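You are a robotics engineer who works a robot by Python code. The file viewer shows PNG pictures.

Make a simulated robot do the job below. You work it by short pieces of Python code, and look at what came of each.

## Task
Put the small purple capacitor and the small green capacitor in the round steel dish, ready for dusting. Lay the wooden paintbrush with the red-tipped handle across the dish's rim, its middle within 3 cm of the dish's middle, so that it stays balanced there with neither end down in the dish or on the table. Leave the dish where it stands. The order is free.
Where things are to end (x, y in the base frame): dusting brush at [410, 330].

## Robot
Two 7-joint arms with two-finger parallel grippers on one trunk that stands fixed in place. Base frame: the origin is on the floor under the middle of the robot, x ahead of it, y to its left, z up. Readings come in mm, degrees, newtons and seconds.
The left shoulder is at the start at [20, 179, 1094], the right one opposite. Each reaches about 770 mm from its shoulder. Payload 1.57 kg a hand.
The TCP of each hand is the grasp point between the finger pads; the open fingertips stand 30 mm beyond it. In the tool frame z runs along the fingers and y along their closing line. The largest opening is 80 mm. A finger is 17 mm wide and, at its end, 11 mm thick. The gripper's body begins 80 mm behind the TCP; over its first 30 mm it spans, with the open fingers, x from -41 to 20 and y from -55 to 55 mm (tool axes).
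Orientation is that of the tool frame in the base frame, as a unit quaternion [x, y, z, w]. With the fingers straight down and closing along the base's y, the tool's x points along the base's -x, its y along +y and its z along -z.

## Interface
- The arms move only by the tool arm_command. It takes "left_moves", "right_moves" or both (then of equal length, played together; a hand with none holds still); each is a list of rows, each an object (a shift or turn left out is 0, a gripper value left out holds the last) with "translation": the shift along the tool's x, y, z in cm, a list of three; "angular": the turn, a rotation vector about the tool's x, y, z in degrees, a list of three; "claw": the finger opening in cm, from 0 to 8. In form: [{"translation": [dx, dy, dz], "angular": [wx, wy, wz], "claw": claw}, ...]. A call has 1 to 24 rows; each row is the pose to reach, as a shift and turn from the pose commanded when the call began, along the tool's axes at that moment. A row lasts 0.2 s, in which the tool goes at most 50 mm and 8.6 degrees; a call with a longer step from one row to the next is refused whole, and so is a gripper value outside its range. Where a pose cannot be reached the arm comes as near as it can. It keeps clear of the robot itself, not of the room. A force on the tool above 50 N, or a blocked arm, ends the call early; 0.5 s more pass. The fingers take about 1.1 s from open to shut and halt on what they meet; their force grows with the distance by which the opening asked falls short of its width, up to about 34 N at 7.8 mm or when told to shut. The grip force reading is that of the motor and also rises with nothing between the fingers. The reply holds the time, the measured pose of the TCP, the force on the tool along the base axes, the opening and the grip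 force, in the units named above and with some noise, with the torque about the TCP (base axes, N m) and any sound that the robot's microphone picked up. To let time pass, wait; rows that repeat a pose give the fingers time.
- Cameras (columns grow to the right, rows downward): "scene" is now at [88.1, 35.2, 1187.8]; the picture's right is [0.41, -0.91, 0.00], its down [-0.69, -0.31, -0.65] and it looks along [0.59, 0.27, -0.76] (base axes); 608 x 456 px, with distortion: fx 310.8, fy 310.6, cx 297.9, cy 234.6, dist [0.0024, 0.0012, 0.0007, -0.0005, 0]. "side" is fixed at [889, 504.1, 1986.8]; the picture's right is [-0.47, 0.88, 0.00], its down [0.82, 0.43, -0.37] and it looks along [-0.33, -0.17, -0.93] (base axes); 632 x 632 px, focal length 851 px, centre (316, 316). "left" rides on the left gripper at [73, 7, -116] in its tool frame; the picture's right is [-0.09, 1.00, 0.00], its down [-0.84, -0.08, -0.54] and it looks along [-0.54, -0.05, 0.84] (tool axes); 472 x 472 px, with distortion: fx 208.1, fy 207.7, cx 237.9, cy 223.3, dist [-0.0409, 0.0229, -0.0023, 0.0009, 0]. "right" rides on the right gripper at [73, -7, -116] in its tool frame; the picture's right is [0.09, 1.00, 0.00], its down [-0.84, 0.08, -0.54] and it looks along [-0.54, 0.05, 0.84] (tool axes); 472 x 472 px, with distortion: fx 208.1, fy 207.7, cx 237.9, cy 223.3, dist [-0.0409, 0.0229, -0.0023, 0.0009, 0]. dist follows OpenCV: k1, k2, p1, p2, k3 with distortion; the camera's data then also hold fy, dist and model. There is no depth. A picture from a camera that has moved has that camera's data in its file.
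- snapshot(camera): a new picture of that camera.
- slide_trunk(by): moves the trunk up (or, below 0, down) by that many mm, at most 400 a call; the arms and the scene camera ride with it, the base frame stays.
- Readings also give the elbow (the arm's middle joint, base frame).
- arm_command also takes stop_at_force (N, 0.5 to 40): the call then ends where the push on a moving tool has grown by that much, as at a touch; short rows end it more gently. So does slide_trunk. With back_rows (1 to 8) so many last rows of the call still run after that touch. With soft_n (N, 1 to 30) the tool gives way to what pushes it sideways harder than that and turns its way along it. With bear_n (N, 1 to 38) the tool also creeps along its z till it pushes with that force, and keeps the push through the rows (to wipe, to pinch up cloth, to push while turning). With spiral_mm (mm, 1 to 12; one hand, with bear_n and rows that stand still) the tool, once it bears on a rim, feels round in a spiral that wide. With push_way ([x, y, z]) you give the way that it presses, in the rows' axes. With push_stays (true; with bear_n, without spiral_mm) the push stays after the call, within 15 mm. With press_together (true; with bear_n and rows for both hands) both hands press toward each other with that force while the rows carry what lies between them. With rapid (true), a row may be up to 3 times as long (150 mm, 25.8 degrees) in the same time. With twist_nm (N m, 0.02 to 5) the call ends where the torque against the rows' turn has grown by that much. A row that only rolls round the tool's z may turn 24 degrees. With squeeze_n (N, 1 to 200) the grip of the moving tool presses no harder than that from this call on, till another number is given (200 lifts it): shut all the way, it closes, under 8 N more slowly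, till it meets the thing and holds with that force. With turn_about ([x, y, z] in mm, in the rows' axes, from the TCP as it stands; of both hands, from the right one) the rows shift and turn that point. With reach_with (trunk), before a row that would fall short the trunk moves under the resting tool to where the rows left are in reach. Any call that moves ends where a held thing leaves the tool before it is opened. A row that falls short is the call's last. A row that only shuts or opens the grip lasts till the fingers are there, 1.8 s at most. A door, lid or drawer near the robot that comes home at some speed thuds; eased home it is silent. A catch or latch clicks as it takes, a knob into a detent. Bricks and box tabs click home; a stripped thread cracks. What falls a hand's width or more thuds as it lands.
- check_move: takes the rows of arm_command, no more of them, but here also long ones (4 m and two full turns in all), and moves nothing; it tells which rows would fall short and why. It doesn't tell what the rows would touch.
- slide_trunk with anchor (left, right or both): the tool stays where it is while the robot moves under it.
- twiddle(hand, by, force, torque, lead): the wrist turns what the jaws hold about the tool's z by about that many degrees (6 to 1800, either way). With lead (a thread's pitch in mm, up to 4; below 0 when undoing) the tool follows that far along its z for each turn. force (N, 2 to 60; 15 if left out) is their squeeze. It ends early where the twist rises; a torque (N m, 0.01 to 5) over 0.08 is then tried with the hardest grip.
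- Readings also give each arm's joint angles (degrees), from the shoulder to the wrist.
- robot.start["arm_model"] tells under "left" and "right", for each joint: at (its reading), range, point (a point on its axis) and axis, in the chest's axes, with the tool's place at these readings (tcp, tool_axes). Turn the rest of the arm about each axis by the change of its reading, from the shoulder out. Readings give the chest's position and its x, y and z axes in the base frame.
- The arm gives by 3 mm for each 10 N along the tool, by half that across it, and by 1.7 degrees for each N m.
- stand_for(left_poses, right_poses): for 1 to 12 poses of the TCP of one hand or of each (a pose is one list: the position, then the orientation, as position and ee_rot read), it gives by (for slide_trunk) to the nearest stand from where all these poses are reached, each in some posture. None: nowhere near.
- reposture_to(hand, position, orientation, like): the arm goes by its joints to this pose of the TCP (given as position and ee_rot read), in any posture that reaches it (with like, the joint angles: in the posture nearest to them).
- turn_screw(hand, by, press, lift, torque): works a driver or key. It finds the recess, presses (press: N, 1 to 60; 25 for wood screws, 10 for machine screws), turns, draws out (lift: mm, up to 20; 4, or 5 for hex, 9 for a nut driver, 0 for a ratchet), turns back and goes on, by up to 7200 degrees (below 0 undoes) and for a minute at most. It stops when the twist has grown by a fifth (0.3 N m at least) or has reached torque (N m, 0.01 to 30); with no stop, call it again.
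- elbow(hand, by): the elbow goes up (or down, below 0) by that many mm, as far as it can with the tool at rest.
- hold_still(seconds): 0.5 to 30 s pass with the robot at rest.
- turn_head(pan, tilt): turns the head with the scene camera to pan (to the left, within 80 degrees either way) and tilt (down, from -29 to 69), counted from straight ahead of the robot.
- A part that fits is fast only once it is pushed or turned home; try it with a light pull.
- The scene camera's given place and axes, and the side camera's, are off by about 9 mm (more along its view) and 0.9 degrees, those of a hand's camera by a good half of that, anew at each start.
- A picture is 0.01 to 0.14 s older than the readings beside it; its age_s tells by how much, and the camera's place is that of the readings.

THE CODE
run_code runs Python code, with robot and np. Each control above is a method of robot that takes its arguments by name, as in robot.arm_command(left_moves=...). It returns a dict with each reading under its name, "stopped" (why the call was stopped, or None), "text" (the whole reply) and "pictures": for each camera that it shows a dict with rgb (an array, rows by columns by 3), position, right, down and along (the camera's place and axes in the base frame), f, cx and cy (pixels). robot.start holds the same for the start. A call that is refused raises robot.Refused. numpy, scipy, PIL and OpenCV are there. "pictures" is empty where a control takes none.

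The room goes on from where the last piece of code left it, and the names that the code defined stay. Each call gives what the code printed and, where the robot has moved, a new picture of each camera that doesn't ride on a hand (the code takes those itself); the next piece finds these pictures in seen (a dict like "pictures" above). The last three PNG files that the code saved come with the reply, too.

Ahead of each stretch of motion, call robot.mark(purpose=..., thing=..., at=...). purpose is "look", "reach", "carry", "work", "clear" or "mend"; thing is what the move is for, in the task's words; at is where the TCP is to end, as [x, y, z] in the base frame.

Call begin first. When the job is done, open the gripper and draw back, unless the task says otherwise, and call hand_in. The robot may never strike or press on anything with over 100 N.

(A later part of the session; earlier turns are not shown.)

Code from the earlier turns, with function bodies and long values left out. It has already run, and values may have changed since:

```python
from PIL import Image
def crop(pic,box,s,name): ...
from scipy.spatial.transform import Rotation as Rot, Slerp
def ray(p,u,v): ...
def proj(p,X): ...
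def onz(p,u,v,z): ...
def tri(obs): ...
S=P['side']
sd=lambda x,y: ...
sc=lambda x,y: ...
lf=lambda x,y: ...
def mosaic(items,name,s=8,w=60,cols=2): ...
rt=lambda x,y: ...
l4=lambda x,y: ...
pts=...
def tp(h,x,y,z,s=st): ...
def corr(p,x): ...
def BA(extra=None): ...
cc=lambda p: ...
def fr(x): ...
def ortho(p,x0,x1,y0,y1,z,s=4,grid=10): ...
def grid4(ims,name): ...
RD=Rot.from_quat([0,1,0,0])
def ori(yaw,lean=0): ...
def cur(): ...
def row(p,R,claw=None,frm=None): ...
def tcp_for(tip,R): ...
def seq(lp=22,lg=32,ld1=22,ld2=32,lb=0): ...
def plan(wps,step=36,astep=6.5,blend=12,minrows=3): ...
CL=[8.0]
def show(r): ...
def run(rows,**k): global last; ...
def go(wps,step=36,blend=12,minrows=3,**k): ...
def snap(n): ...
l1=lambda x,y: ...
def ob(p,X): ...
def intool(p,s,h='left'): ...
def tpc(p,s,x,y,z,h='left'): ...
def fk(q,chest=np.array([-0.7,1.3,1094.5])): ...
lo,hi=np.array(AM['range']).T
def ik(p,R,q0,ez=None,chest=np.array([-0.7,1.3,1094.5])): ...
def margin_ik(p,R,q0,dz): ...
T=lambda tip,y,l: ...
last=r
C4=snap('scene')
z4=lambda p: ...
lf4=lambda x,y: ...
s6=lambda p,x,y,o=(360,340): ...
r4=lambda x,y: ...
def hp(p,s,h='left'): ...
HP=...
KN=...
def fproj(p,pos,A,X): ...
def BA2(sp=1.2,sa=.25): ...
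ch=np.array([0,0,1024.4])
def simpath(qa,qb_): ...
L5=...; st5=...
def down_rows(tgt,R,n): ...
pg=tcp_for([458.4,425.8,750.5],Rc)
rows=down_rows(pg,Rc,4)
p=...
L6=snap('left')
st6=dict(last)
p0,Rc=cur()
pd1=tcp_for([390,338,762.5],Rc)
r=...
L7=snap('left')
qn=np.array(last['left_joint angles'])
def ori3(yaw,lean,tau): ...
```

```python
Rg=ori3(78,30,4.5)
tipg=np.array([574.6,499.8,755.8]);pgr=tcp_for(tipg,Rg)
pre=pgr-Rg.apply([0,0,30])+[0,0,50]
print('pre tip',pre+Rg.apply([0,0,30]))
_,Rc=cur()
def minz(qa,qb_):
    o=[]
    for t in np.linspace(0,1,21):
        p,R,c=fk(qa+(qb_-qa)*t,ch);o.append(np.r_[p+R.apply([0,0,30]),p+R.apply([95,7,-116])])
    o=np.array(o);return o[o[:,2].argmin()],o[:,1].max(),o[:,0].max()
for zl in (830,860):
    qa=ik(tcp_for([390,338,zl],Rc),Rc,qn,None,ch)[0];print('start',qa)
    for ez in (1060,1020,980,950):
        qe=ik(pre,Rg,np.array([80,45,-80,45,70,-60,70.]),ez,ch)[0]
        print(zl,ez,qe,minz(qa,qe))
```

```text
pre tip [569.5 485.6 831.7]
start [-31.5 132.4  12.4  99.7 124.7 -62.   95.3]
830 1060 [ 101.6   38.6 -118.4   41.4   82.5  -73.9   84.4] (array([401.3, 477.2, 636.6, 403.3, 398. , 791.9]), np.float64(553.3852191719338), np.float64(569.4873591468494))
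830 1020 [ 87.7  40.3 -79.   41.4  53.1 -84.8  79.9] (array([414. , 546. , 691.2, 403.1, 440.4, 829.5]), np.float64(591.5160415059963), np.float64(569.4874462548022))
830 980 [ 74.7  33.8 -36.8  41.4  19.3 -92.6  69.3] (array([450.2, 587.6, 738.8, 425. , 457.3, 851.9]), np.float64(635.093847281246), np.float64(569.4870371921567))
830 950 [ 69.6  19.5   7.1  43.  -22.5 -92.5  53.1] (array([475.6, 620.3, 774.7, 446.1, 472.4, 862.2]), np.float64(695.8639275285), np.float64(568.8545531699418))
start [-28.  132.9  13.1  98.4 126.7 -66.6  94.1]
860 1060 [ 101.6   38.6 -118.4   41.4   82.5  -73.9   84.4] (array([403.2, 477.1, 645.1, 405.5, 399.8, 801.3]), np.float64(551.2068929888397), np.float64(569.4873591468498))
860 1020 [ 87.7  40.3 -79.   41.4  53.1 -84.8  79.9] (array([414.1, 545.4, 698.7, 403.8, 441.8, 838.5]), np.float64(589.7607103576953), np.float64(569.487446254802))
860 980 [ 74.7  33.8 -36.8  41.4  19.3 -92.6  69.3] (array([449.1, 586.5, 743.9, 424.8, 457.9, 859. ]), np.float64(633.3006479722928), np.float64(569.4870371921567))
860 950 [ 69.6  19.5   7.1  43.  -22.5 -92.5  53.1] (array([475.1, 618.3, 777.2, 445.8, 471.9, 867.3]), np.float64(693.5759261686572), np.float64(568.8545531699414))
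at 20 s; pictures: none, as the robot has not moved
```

```python
res=[]
for s_tip,sR in (([390,338,860],Rc),([400,350,860],ori3(78,0,15))):
    qa=ik(tcp_for(s_tip,sR),sR,qn,None,ch)[0];print('start',qa)
    for tip in ([420,370,860],[460,410,860],[500,445,860],[540,470,860]):
        for a in ((78,0,15),(78,10,10),(78,15,15),(78,30,4.5),(78,20,25)):
            R=ori3(*a);p=tcp_for(tip,R);qe=np.array([70,60,-60,80,70,-80,80.])
            for ez in (1020,990,960,930,900):
                qe,e=ik(p,R,qe,ez,ch);m=np.minimum(qe-lo,hi-qe).min()
                if e>.5 or m<4:continue
                o=np.array([(lambda x:x[0]+x[1].apply([0,0,30]))(fk(qa+(qe-qa)*t,ch)) for t in np.linspace(0,1,11)])
                res.append((np.linalg.norm(np.diff(o,axis=0),axis=1).sum()-np.linalg.norm(o[-1]-o[0]),o[:,2].min(),s_tip,tip,a,ez,qe.copy()))
res.sort(key=lambda x:x[0])
for x in res[:20]:print(round(x[0]),round(x[1]),*x[2:])
print()
for x in [x for x in res if x[2][0]==390][:15]:print(round(x[0]),round(x[1]),*x[2:])
```

```text
start [-28.  132.9  13.1  98.4 126.7 -66.6  94.1]
start [-14.5 125.2   2.5 108.3 118.1 -52.8  96.6]
86 842 [400, 350, 860] [460, 410, 860] (78, 20, 25) 900 [  35.9   53.9   -5.8  108.6   41.9 -107.7   93.7]
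91 839 [400, 350, 860] [460, 410, 860] (78, 20, 25) 930 [  38.7   62.1  -14.8  108.6   49.3 -101.3  100.1]
96 850 [400, 350, 860] [500, 445, 860] (78, 20, 25) 900 [  43.2   48.    -5.5   93.6   34.4 -104.3   81.8]
98 844 [400, 350, 860] [500, 445, 860] (78, 20, 25) 930 [ 46.3  57.2 -17.6  93.6  44.8 -97.8  89.8]
103 837 [400, 350, 860] [460, 410, 860] (78, 20, 25) 960 [ 44.9  69.  -26.4 108.6  55.1 -95.1 105. ]
109 838 [400, 350, 860] [500, 445, 860] (78, 20, 25) 960 [ 53.   64.4 -31.5  93.6  52.6 -91.4  95.4]
114 831 [400, 350, 860] [420, 370, 860] (78, 20, 25) 930 [  33.1   64.5  -12.   122.3   52.4 -106.   110.5]
122 832 [400, 350, 860] [420, 370, 860] (78, 20, 25) 960 [ 38.5  71.3 -21.5 122.4  57.  -99.8 115. ]
124 833 [400, 350, 860] [460, 410, 860] (78, 20, 25) 990 [ 57.6  74.6 -43.8 108.6  60.  -88.9 108.9]
127 847 [400, 350, 860] [420, 370, 860] (78, 0, 15) 960 [  48.    66.5  -21.4  100.7   75.8 -105.7   98.3]
128 830 [400, 350, 860] [500, 445, 860] (78, 20, 25) 990 [ 65.   69.9 -49.9  93.7  59.2 -85.1  99.7]
130 845 [400, 350, 860] [540, 470, 860] (78, 20, 25) 930 [ 53.9  48.8 -16.3  77.8  36.3 -95.4  78.6]
133 835 [400, 350, 860] [540, 470, 860] (78, 20, 25) 960 [ 60.3  57.1 -33.4  77.8  48.  -88.9  85.9]
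139 832 [400, 350, 860] [460, 410, 860] (78, 15, 15) 960 [  55.8   61.9  -30.8   96.5   57.7 -106.2   95.7]
142 831 [400, 350, 860] [420, 370, 860] (78, 20, 25) 990 [ 50.6  77.2 -37.5 122.4  60.9 -93.7 118.7]
143 846 [400, 350, 860] [460, 410, 860] (78, 0, 15) 960 [  56.4   60.2  -24.3   83.5   68.  -106.8   85.6]
144 845 [400, 350, 860] [420, 370, 860] (78, 0, 15) 990 [ 58.5  72.9 -37.9 100.7  82.1 -98.   99.9]
147 823 [400, 350, 860] [540, 470, 860] (78, 20, 25) 990 [ 70.8  62.7 -52.7  77.8  57.3 -82.3  90.9]
151 831 [400, 350, 860] [420, 370, 860] (78, 15, 15) 960 [  50.9   65.6  -28.8  111.4   62.8 -109.3  107.3]
151 840 [400, 350, 860] [460, 410, 860] (78, 0, 15) 990 [ 66.2  66.8 -42.7  83.5  77.5 -98.6  88.2]

169 833 [390, 338, 860] [460, 410, 860] (78, 20, 25) 900 [  35.9   53.9   -5.8  108.6   41.9 -107.7   93.7]
171 833 [390, 338, 860] [460, 410, 860] (78, 20, 25) 930 [  38.7   62.1  -14.8  108.6   49.3 -101.3  100.1]
180 836 [390, 338, 860] [500, 445, 860] (78, 20, 25) 900 [  43.2   48.    -5.5   93.6   34.4 -104.3   81.8]
181 833 [390, 338, 860] [500, 445, 860] (78, 20, 25) 930 [ 46.3  57.2 -17.6  93.6  44.8 -97.8  89.8]
182 833 [390, 338, 860] [460, 410, 860] (78, 20, 25) 960 [ 44.9  69.  -26.4 108.6  55.1 -95.1 105. ]
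190 828 [390, 338, 860] [420, 370, 860] (78, 20, 25) 930 [  33.1   64.5  -12.   122.3   52.4 -106.   110.5]
192 830 [390, 338, 860] [500, 445, 860] (78, 20, 25) 960 [ 53.   64.4 -31.5  93.6  52.6 -91.4  95.4]
197 830 [390, 338, 860] [420, 370, 860] (78, 20, 25) 960 [ 38.5  71.3 -21.5 122.4  57.  -99.8 115. ]
203 844 [390, 338, 860] [420, 370, 860] (78, 0, 15) 960 [  48.    66.5  -21.4  100.7   75.8 -105.7   98.3]
208 830 [390, 338, 860] [460, 410, 860] (78, 20, 25) 990 [ 57.6  74.6 -43.8 108.6  60.  -88.9 108.9]
216 824 [390, 338, 860] [500, 445, 860] (78, 20, 25) 990 [ 65.   69.9 -49.9  93.7  59.2 -85.1  99.7]
217 830 [390, 338, 860] [540, 470, 860] (78, 20, 25) 930 [ 53.9  48.8 -16.3  77.8  36.3 -95.4  78.6]
221 842 [390, 338, 860] [420, 370, 860] (78, 0, 15) 990 [ 58.5  72.9 -37.9 100.7  82.1 -98.   99.9]
221 830 [390, 338, 860] [420, 370, 860] (78, 20, 25) 990 [ 50.6  77.2 -37.5 122.4  60.9 -93.7 118.7]
222 839 [390, 338, 860] [460, 410, 860] (78, 0, 15) 960 [  56.4   60.2  -24.3   83.5   68.  -106.8   85.6]
at 20 s; pictures: none, as the robot has not moved
```

```python
p0,Rc=cur()
Ra=ori3(78,4,20);pa=tcp_for([404,354,855],Ra)
robot.mark(purpose='clear',thing='small purple capacitor',at=pa.tolist())
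CL[0]=3.2
rows,Q=plan([(p0+[0,0,34],Rc,3.2),(pa,Ra,3.2)],blend=8,step=32)
rows=[{'claw':3.2}]+rows
t=robot.check_move(left_moves=rows)['text'];print(t)
if 'every row' in t:
    r=run(rows)
    qa=np.array(last['left_joint angles'])
    Rb=ori3(78,22,22);pb=tcp_for([505,448,855],Rb)
    qe=ik(pb,Rb,np.array([46,57,-18,94,45,-98,90.]),945,ch)[0];print(qe);simpath(qa,qe)
    L8=snap('left');st8=dict(last);crop(L8,(0,0,472,472),2,'a.png')
```

```text
every row is in reach
stopped None tcp [394.5 353.7 886.2] tip [404.8 353.6 858. ] F [-0.4, 0.2, -0.2] w 32.4 gf 0.1 j [-10.6, 124.3, -0.8, 113.7, 108.7, -47.6, 104.6] chest [0.1, -0.6, 1024.5] []
[ 52.5  58.6 -27.6  90.6  45.5 -96.9  91.5]
0.0 tip [404.9 353.  859.2] cam [330.6 261.9 987.8] elbow [  77.9  420.  1180.1] z [0.35, -0.0, -0.94]
0.1 tip [407.3 390.7 868.2] cam [329.7 293.1 990. ] elbow [  58.2  437.8 1155.8] z [0.39, 0.04, -0.92]
0.2 tip [408.3 423.5 871.2] cam [329.5 320.1 987.3] elbow [  44.5  451.9 1127.5] z [0.42, 0.08, -0.9]
0.3 tip [409.8 450.4 869. ] cam [331.2 341.8 980.5] elbow [  37.6  462.1 1096.8] z [0.44, 0.11, -0.89]
0.4 tip [413.4 470.5 862.8] cam [335.9 357.7 970.8] elbow [  38.   468.3 1065.2] z [0.45, 0.14, -0.88]
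0.5 tip [420.2 483.5 854.6] cam [344.3 367.1 959.9] elbow [  45.5  470.5 1034.5] z [0.45, 0.17, -0.88]
0.6 tip [430.9 489.2 846.5] cam [356.5 369.9 949.6] elbow [  59.8  468.5 1006.3] z [0.44, 0.19, -0.88]
0.7 tip [445.5 487.9 840.6] cam [372.4 365.9 941.4] elbow [ 80.  462.4 982.1] z [0.44, 0.21, -0.87]
0.8 tip [463.4 480.1 839. ] cam [391.1 355.6 937.2] elbow [105.2 452.3 963.2] z [0.43, 0.24, -0.87]
0.9 tip [483.7 466.6 843.3] cam [411.6 339.2 938. ] elbow [133.9 438.4 950.6] z [0.42, 0.26, -0.87]
1.0 tip [505. 448. 855.] cam [432.4 317.5 944.9] elbow [164.6 420.8 945. ] z [0.42, 0.29, -0.86]
at 22 s; pictures: scene, side, a.png
```

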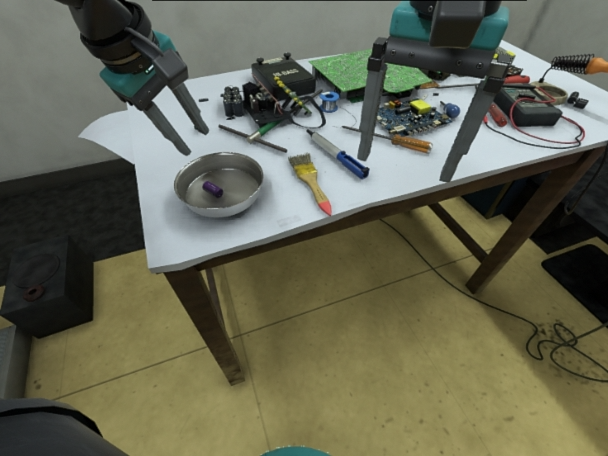

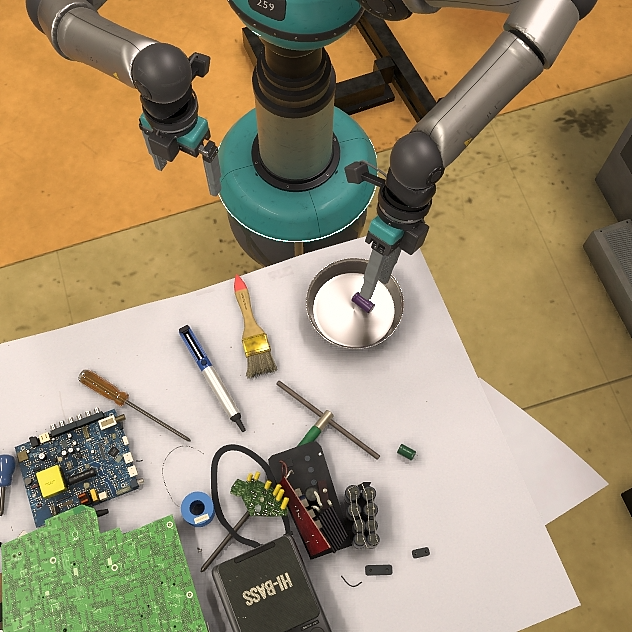

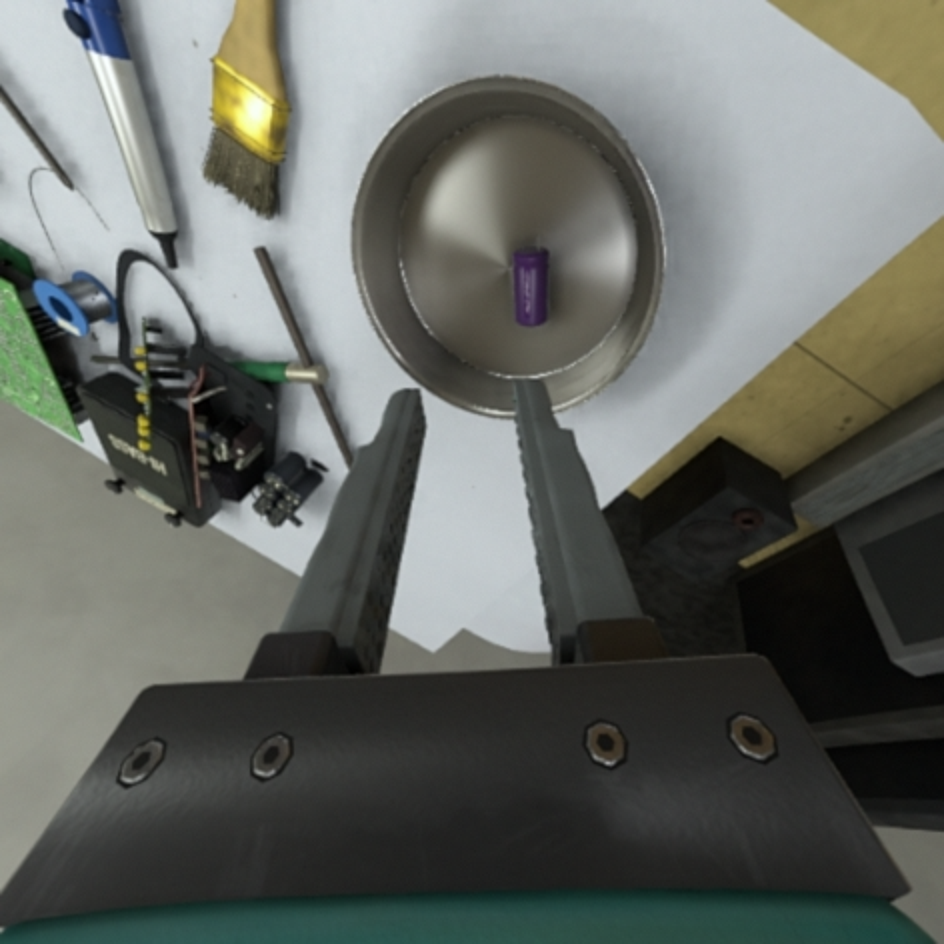

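```python
robot.mark(purpose='reach',thing='small green capacitor',at=pgr.tolist())
r=robot.reposture_to(hand='left',position=pb.tolist(),orientation=Rb.as_quat().tolist(),like=qe.tolist());last=r;show(r)
pre=pgr-Rg.apply([0,0,12])+[0,0,14]
rows,Q=plan([(pre-Rg.apply([0,0,15])+[0,0,12],Rg,3.2),(pre,Rg,3.2)],blend=8,step=32)
t=robot.check_move(left_moves=rows+[row(pgr+[0,0,10],Rg),row(pgr+[0,0,-3],Rg)])['text'];print(t)
if 'every row' in t and not r['stopped']:
    r=run(rows);print(r['text'][-200:])
L9=snap('left');st9=dict(last);S9=snap('side');C9=snap('scene')
crop(L9,(120,100,360,340),4,'a.png');crop(S9,(350,380,470,500),6,'b.png');crop(C9,(160,80,260,160),8,'c.png')
```

```text
stopped None tcp [491.6 439.6 880.5] tip [504.1 448.3 854.7] F [-0.8, -0.3, 0.5] w 32.4 gf 0.0 j [51.4, 57.9, -25.9, 90.6, 44.7, -97.3, 90.7] chest [-0.5, -0.3, 1026.3] []
every row is in reach
stopped None tcp [570.2 477.8 807.2] tip [575.4 492.1 781.3] F [1.3, -0.3, -0.6] w 32.4 gf 0.0 j [72.8, 33.5, -43.6, 35.1, 24.6, -83.4, 72.1] chest [-0.7, -0.2, 1026.3] []
l's z of: [250.0, -110.0]
trunk travel left (down, up): [-78.0, 492.0]
chest position: [-0.7, -0.2, 1026.3]
chest axes: [[1.0, 0.0, 0.0], [0.0, 1.0, 0.0], [0.0, 0.0, 1.0]]
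head pan, tilt: [24.3, 49.6]
at 26 s; pictures: scene, side, a.png, b.png, c.png
```

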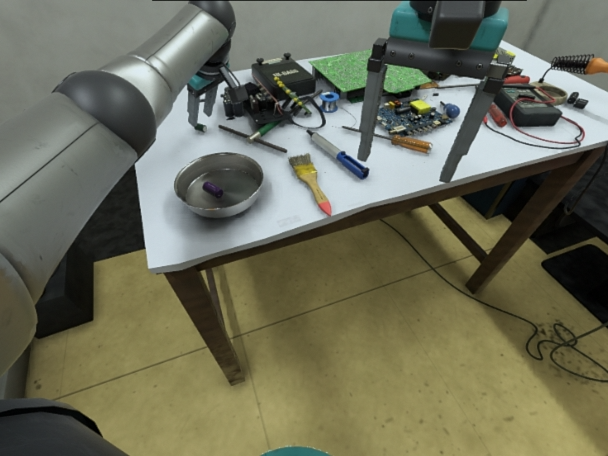

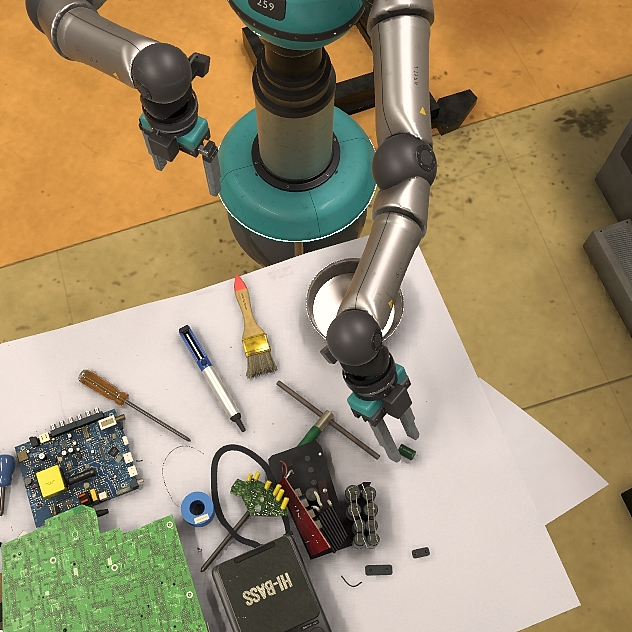

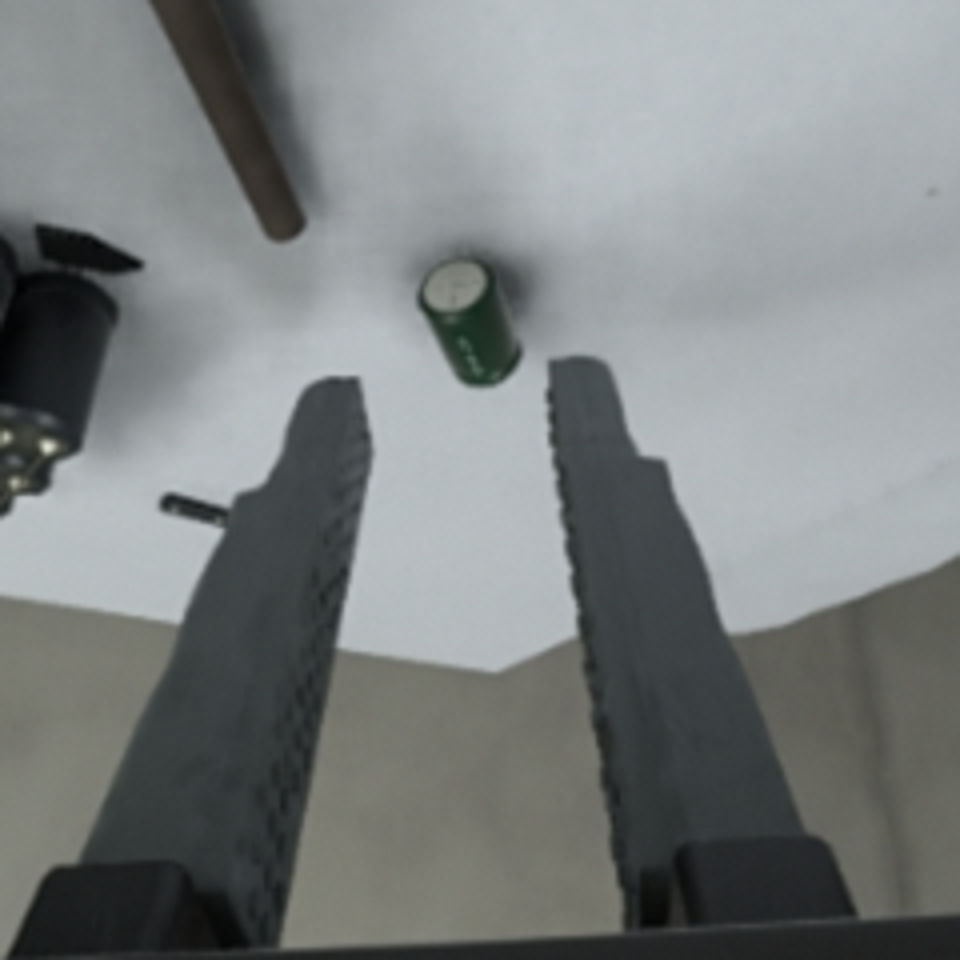

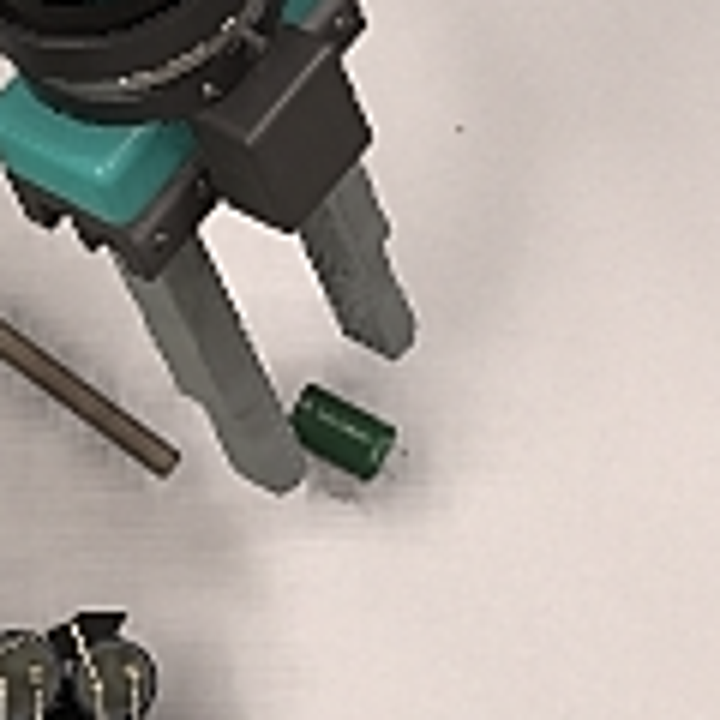

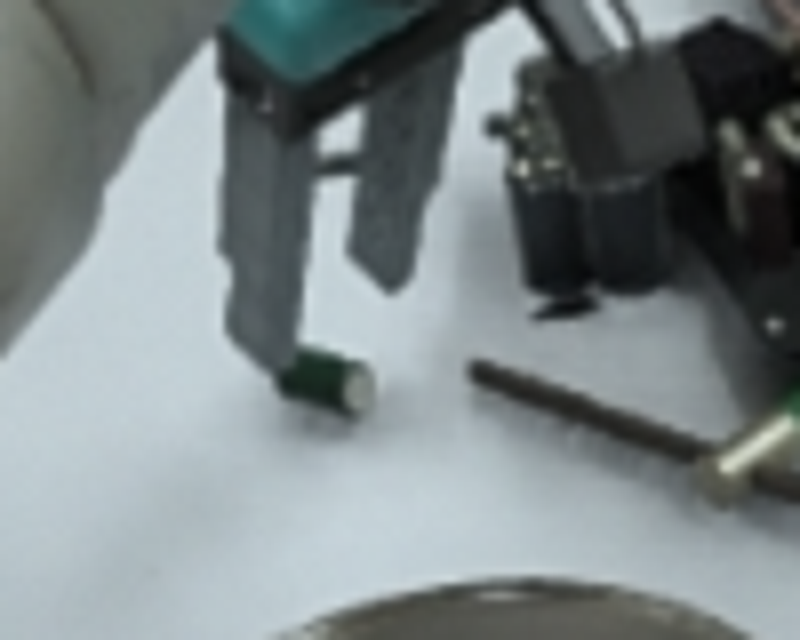

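```python
l9=z4(L9);l5=z4(L5);l6=z4(L6)
for p,n,s_ in ((L9,'l9',st9),(L5,'l5',st5),(L6,'l6',st6)):p['id']=n;HP[n]=hp(p,s_)
C9['id']='c9';HP['c9']=(C9['position'],None)
c9=lambda x,y:(C9,160+(x+.5)/8-.5,80+(y+.5)/8-.5)
pts['green']+=[l9(470,323),l6(108,792)]
pts['speck']+=[l9(932,191),l5(425,646),l6(423,680)]
pts['rodB']+=[l9(284,224),c9(473,369)]
pts['purple2']+=[l5(460,397)]
pts['gend']=[l9(455,286),l6(84,763),c9(359,388),(C4,204.2,128.2)]
KN+=[(S9,'l9',(8.5,16.2,30),*s6(S9,343,334,(350,380)),.7),(S9,'l9',(-8.5,16.2,30),*s6(S9,397,362,(350,380)),.7),(C9,'l9',(8.5,-16.2,30),*c9(389,296)[1:],.7),(C9,'l9',(-8.5,-16.2,30),*c9(346,255)[1:],.7)]
CX,XX,PX=BA2()
print(intool(L9,st9)[0])
true9=HP['l9'][0]+PX['l9'][:3];print('fitted tcp',true9,'read',cur()[0])
print('fitted tcp6',HP['l6'][0]+PX['l6'][:3],st6['left_position'])
```

```text
side [-0.1, -2.33, 3.55, -0.03, 0.43, -0.02]
scene [2.62, -5.62, -8.35, 0.07, -0.41, 0.04]
left [2.92, -2.02, 8.33, -0.39, -0.1, 0.37]
right [6.74, -5.9, -3.78, -0.03, 0.19, -0.16]
l0 [0.57, -0.08, 0.64, 0.03, -0.23, -0.05]
l1 [0.24, 0.76, -1.02, 0.04, 0.01, 0.02]
l2 [0.03, -0.27, -0.23, -0.02, 0.05, -0.04]
l3 [-0.32, 0.84, 0.09, 0.01, 0.03, -0.12]
l4 [0.37, 0.39, 1.34, 0.03, -0.11, -0.04]
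r0 [-0.13, 0.09, 0.21, 0.05, -0.08, 0.07]
r4 [0.13, -0.1, -0.02, -0.06, -0.0, 0.04]
c0 [0.07, -0.05, 0.15, 0.03, 0.04, -0.02]
c4 [0.12, -0.07, 0.05, 0.01, -0.03, 0.02]
l9 [-0.37, -0.8, -0.54, -0.02, -0.01, 0.04]
l5 [-0.26, -0.78, -0.52, -0.03, 0.01, -0.03]
l6 [-0.24, 0.13, 0.03, 0.0, -0.02, 0.05]
c9 [-0.06, 0.03, 0.03, 0.01, 0.0, 0.03]
finger [ 0.8 -0.2]
purple [509.  474.  759.3] [0.8 0.7 1.1]
green [574.5 497.6 758.3] [0.8 0.9 1.2]
dishfloor [412.  329.5 762.2] [0.7 0.8 1.2]
redtip [441.6 136.4 753.7] [0.9 0.9 1.5]
rodA [569.2 280.7 759.4] [0.9 0.8 1.4]
rodB [600.  465.4 755.5] [0.8 0.7 1.1]
blk [693.1 576.9 751.8] [1.1 1.1 1.4]
corner [233.5 344.6 747.3] [1. 1. 2.]
pumptip [658.  271.7 757.7] [1.1 1.  1.6]
sdtip [706.8 209.7 757.1] [1.2 1.1 1.7]
speck [488.9 491.2 750.8] [0.6 0.7 1.1]
purple2 [457.8 426.2 759.5] [0.8 0.7 1.4]
gend [574.1 485.9 758.3] [1.1 1.5 1.6]
rms 0.4594378068025704 2.1879696157236594
[  72.1    7.4 -116. ]
fitted tcp [569.5 477.8 807.1] read [570.2 477.8 807.2]
fitted tcp6 [458.7 425.6 781.3] [457.2, 425.3, 780.6]
at 26 s; pictures: none, as the robot has not moved
```

```python
_,Rc=cur()
pgr=tcp_for([575.6,501,755.6],Rc)
robot.mark(purpose='reach',thing='small green capacitor',at=pgr.tolist())
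p0,_=cur()
rows=[row(p0+(pgr-p0)*np.array([a,a,b]),Rc) for a,b in ((.3,.2),(.6,.4),(.85,.58),(1,.74),(1,.86),(1,.94),(1,1))]
r=run(rows,stop_at_force=2.2)
if 'out of reach' not in r['text']:
    r=run([{'claw':0}],squeeze_n=20)
L10=snap('left');st10=dict(last);S10=snap('side');C10=snap('scene')
crop(L10,(160,130,310,280),6,'a.png');crop(S10,(350,380,470,500),6,'b.png');crop(C10,(160,80,260,160),8,'c.png')
```

```text
stopped stopped in row 7 (left hand): the force on the tool changed by as much as was asked; the commanded pose now lies on the row's line, as far along as the tool got tcp [568.9 488.5 781.4] tip [574.1 502.8 755.5] F [0.1, -0.4, 1.3] w 32.4 gf 0.2 j [72.3, 32.0, -43.4, 28.7, 24.1, -77.7, 70.9] chest [-0.7, -0.2, 1026.3] []
stopped None tcp [568.6 488.7 781.2] tip [573.8 503.  755.3] F [0.3, -0.7, 0.1] w 15.1 gf 19.7 j [72.2, 32.1, -43.3, 28.7, 24.1, -77.7, 70.9] chest [-0.7, -0.2, 1026.3] []
at 30 s; pictures: scene, side, a.png, b.png, c.png
```

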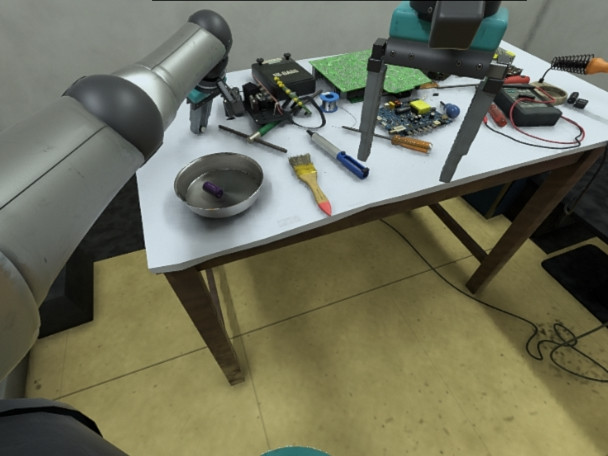

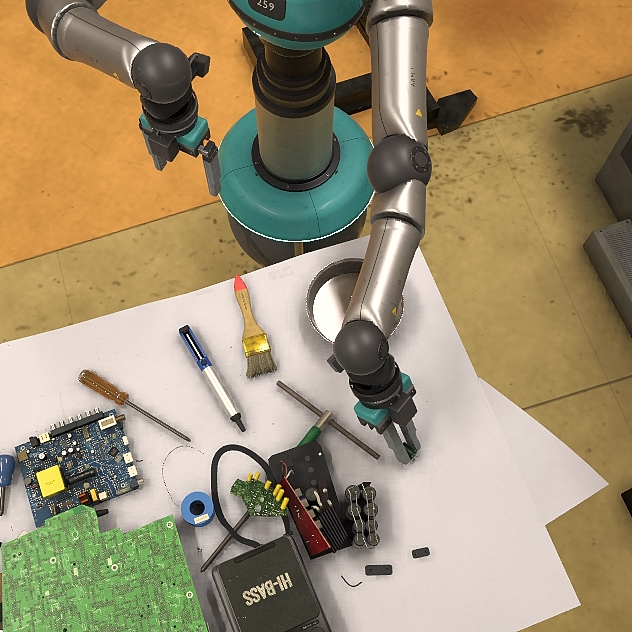

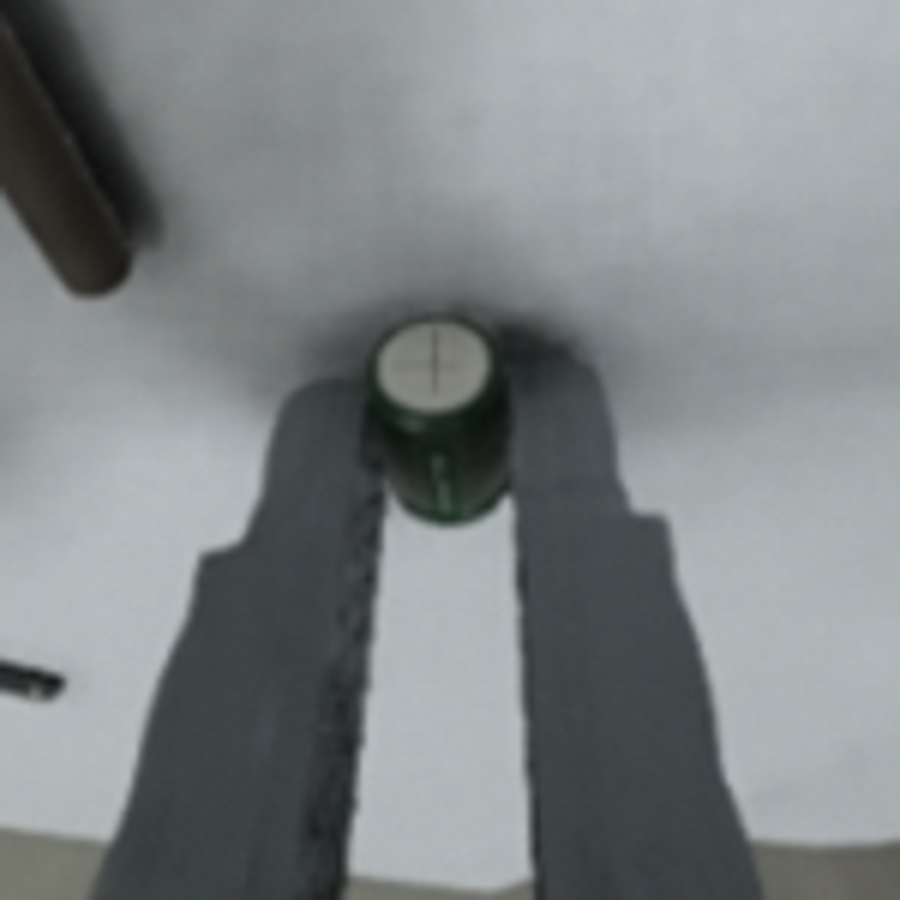

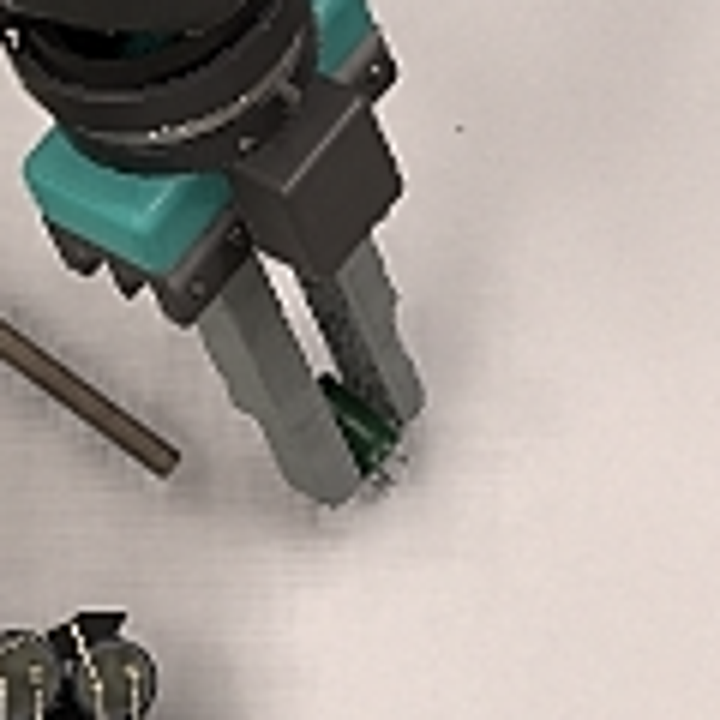

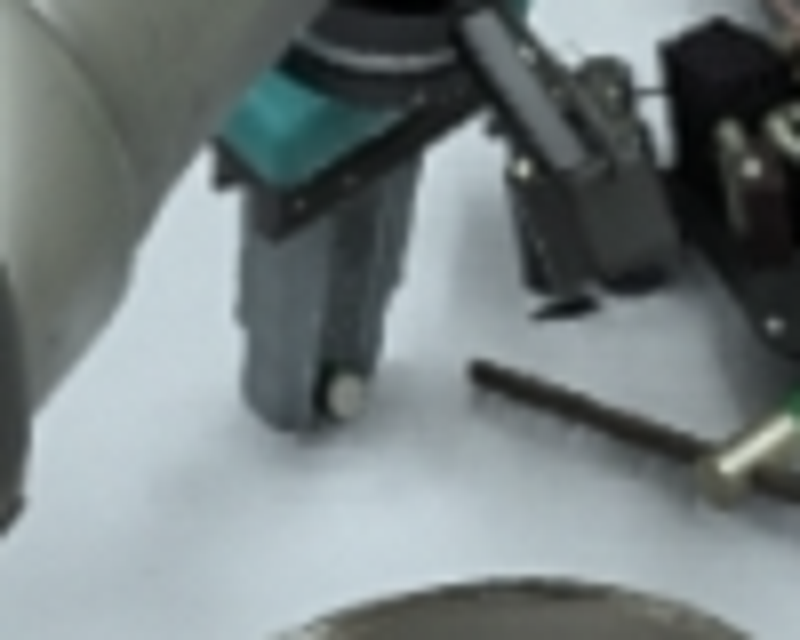

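```python
pu=tri([(cc(L8),531/2,287/2),(cc(S10),363.5,301.5)])[0];print('purple now',pu)
p0,Rc=cur()
Rd=ori3(78,30,2)
cdir=np.array([0.978,-0.208,0]);gc=np.r_[pu[:2],0]+44*cdir
pd2=tcp_for([gc[0]+1,gc[1]+4,768],Rd);print(gc,pd2)
robot.mark(purpose='carry',thing='small green capacitor',at=pd2.tolist())
r=go([(p0+[-10,-10,62],Rc,None),(pd2+[3,4,48],Rd,None),(pd2+[0,0,6],Rd,None)],blend=12,step=30)
if r is not None and 'out of reach' not in r['text'] and r['stopped'] is None:
    r=run(down_rows(pd2+[0,0,-5],Rd,6),stop_at_force=2.2)
L11=snap('left');st11=dict(last)
crop(L11,(0,0,472,472),2,'a.png')
```

```text
purple now [397.8 338.5 774.4]
[440.8 329.3   0. ] [437.8 318.9 794. ]
stopped None tcp [437.  318.  800.3] tip [441.  332.5 774.3] F [0.2, -0.3, 0.2] w 15.1 gf 19.6 j [69.8, 52.7, -71.3, 102.6, 51.9, -109.9, 120.0] chest [-0.7, -0.2, 1026.4] []
stopped stopped in row 5 (left hand): the force on the tool changed by as much as was asked; the commanded pose now lies on the row's line, as far along as the tool got tcp [438.  318.5 796.3] tip [442.  333.  770.3] F [0.1, 0.3, 0.5] w 15.1 gf 19.4 j [69.2, 52.7, -71.4, 102.1, 51.4, -109.1, 119.8] chest [-0.7, -0.2, 1026.4] []
at 34 s; pictures: scene, side, a.png
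```

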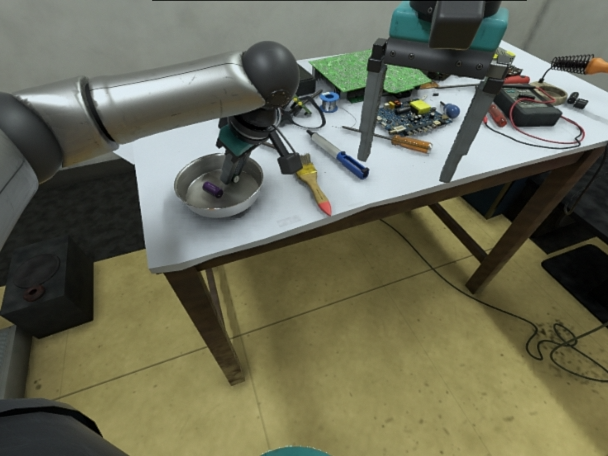

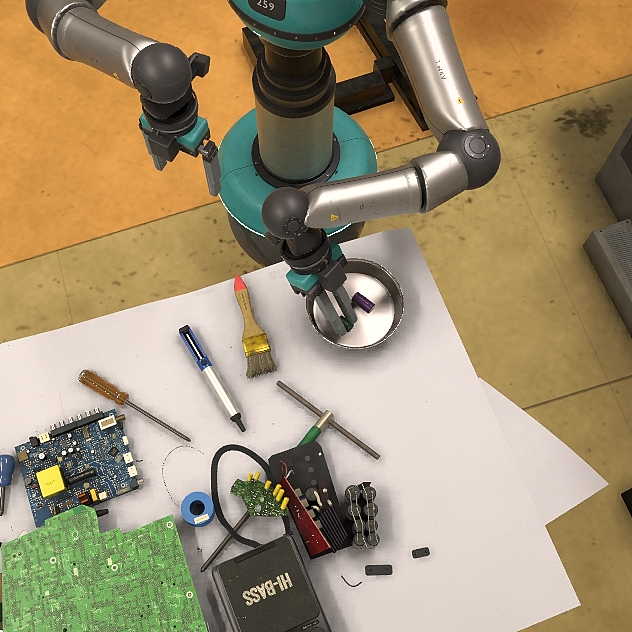

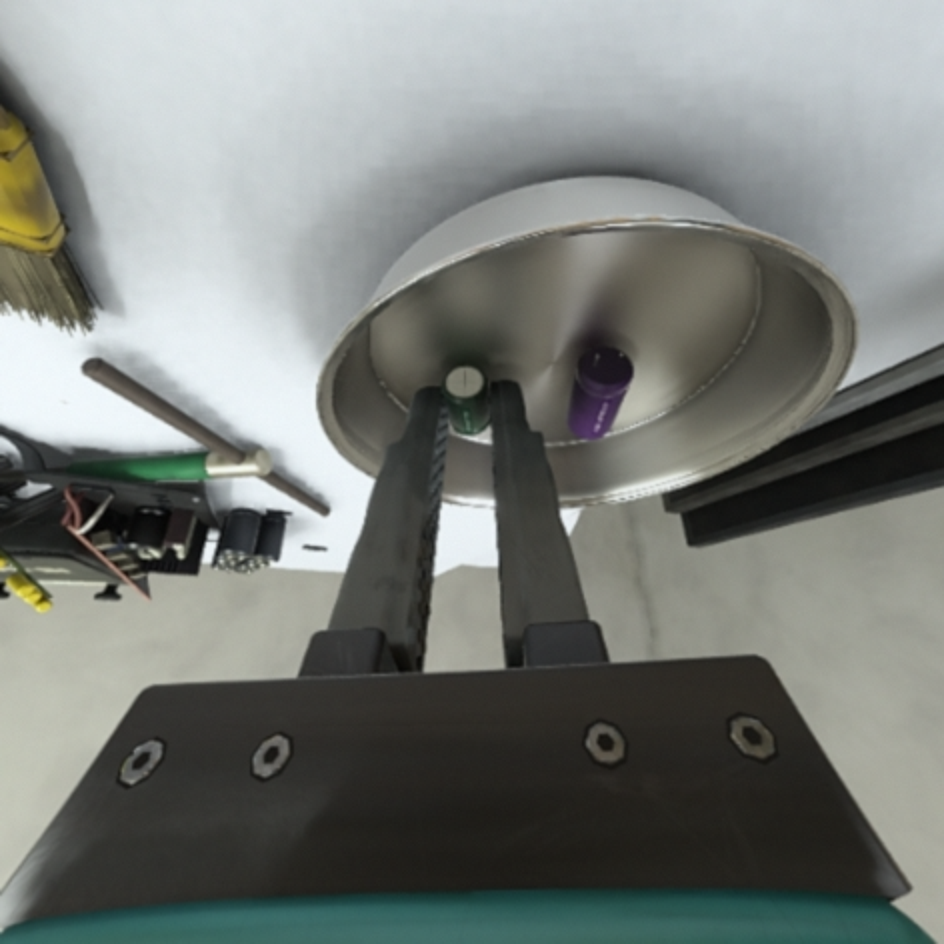

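```python
p0,Rc=cur()
Rb=ori(42.4,0);pb=tcp_for([531.5,220.5,751],Rb)
CL[0]=2.6
rows,Q=plan([(p0+[0,0,48],ori3(78,26,2),2.6),(pb+[-14,10,56],ori(45,2),5.4),(pb+[0,0,22],Rb,5.4)],blend=9,step=34)
rows=[{'claw':2.6}]+rows
print(Q)
pl=tcp_for([440,355,790],Rb)
t=robot.check_move(left_moves=rows+[row(pb,Rb),row(pb+[0,0,60],Rb),row(pl+[0,0,20],Rb),row(pl,Rb)])['text'];print(t)
if 'every row' in t:
    robot.mark(purpose='clear',thing='small green capacitor',at=p0.tolist())
    r=run(rows[:1])
    robot.mark(purpose='reach',thing='wooden paintbrush with the red-tipped handle',at=pb.tolist())
    r=run(rows[1:])
L12=snap('left');st12=dict(last);S12=snap('side');C12=snap('scene');R12=snap('right')
crop(L12,(0,0,472,472),2,'a.png')
grid4([ortho(cc(p),420,590,115,285,757,3) for p in (S,C12,L12,R12)],'b.png')
```

```text
[[438.  318.5 809.4  -0.    1.1  -0.1   2.6]
 [438.3 318.2 834.7  -0.    3.3  -0.1   2.6]
 [446.9 308.7 843.5   0.8   6.7   3.3   2.9]
 [459.  295.3 842.4   1.9  10.3   8.3   3.3]
 [471.1 281.9 841.3   3.   13.9  13.3   3.8]
 [483.2 268.5 840.2   4.1  17.6  18.2   4.2]
 [495.3 255.1 839.    5.2  21.2  23.2   4.6]
 [507.4 241.7 837.9   6.4  24.8  28.1   5. ]
 [519.5 229.3 830.9   7.3  28.   32.5   5.4]
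 [527.5 223.4 812.7   7.4  29.2  34.2   5.4]
 [531.5 220.5 803.    7.4  29.7  35.    5.4]]
every row is in reach
stopped None tcp [439.8 319.3 796.3] tip [443.8 333.8 770.3] F [-1.0, 0.8, -0.1] w 26.3 gf 0.1 j [69.1, 52.8, -71.4, 102.2, 51.4, -109.0, 119.7] chest [-0.7, -0.2, 1026.4] []
stopped None tcp [531.1 219.3 804.6] tip [531.1 219.5 774.6] F [-0.9, -0.4, -1.4] w 54.2 gf 0.1 j [79.9, 32.0, -71.2, 60.0, 75.6, -97.2, 68.4] chest [-0.7, -0.2, 1025.9] []
at 37 s; pictures: scene, side, a.png, b.png
```

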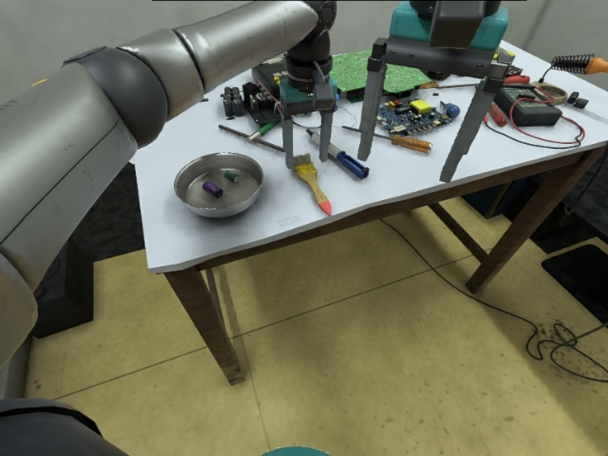

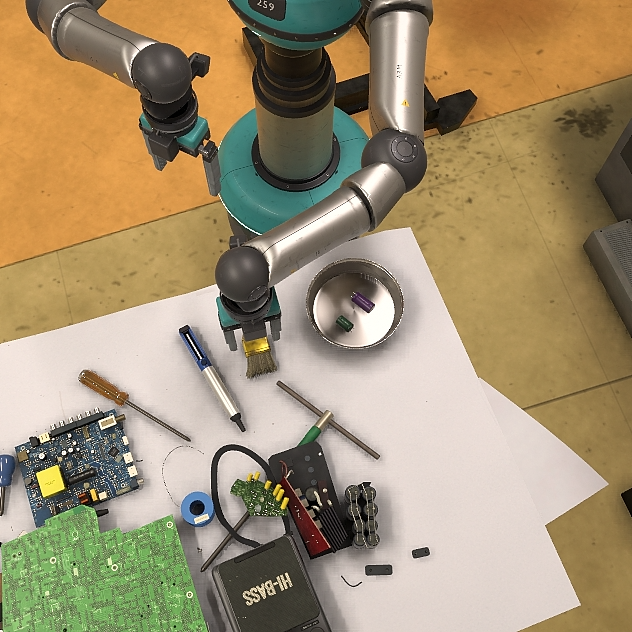

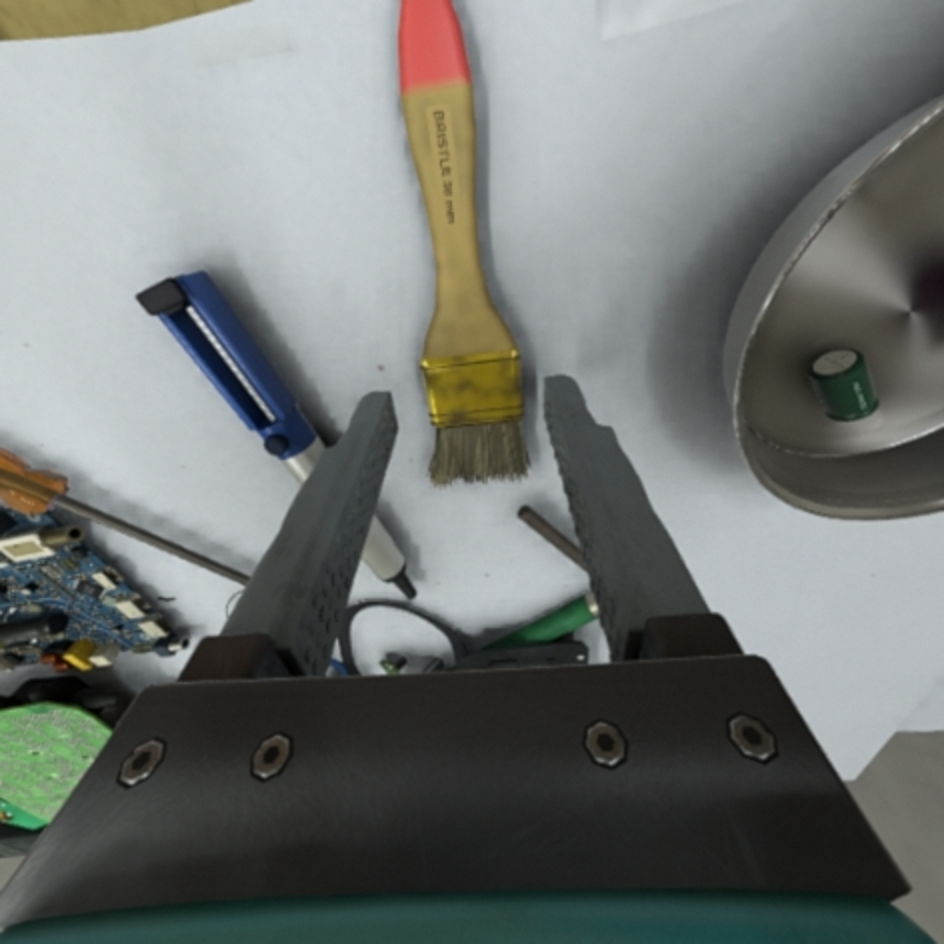

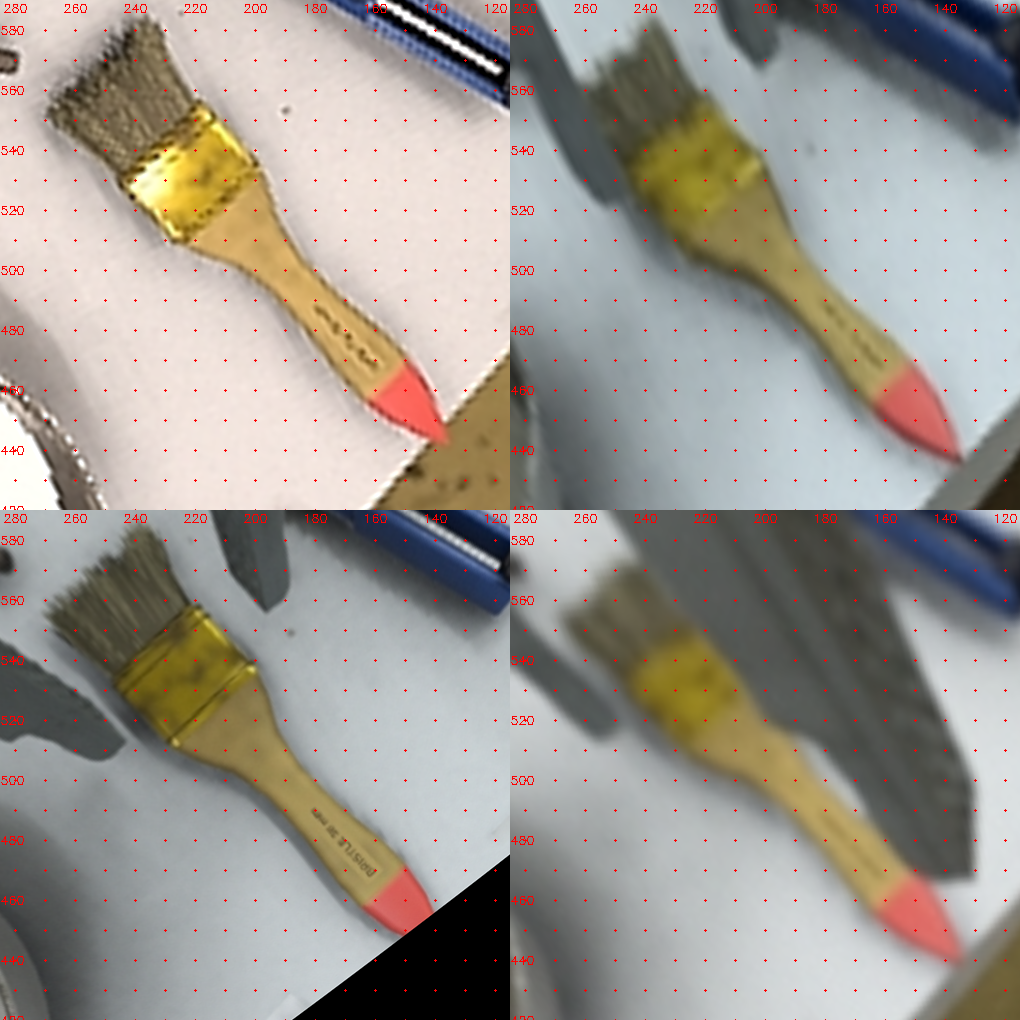

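```python
p0,Rc=cur()
ax=np.array([np.cos(np.radians(42.4)),np.sin(np.radians(42.4)),0]);lat=np.array([-ax[1],ax[0],0])
pb=p0+1.0*ax+1.5*lat;pb[2]=780.8
robot.mark(purpose='reach',thing='wooden paintbrush with the red-tipped handle',at=pb.tolist())
rows=[row(p0+(pb-p0)*np.array([a,a,b]),Rc) for a,b in ((.4,.2),(.8,.4),(1,.6),(1,.78),(1,.91),(1,1))]
r=run(rows,stop_at_force=2.2)
if 'out of reach' not in r['text']:
    r=run([{'claw':0,'translation':[0,0,-0.07 if r['stopped'] else 0]}],squeeze_n=22)
L13=snap('left');st13=dict(last);S13=snap('side');C13=snap('scene');R13=snap('right')
crop(L13,(0,0,472,472),2,'a.png');crop(C13,(260,120,360,230),8,'c.png')
print(intool(L12,st12)[0],intool(L13,st13)[0])
```

```text
stopped stopped in row 6 (left hand): the force on the tool changed by as much as was asked; the commanded pose now lies on the row's line, as far along as the tool got tcp [533.2 223.5 779.8] tip [533.3 223.7 749.8] F [-0.2, 0.7, 0.4] w 54.2 gf 0.0 j [77.4, 31.7, -71.4, 58.7, 74.5, -94.4, 67.4] chest [-0.7, -0.2, 1025.9] []
stopped None tcp [532.4 223.6 781.2] tip [532.5 223.8 751.2] F [0.3, -0.3, 0.5] w 38.0 gf 19.5 j [77.3, 32.0, -71.3, 59.3, 74.5, -94.5, 67.7] chest [-0.7, -0.2, 1025.9] []
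[  70.9    6.5 -116.3] [  72.3    6.2 -115.7]
at 40 s; pictures: scene, side, a.png, c.png
```

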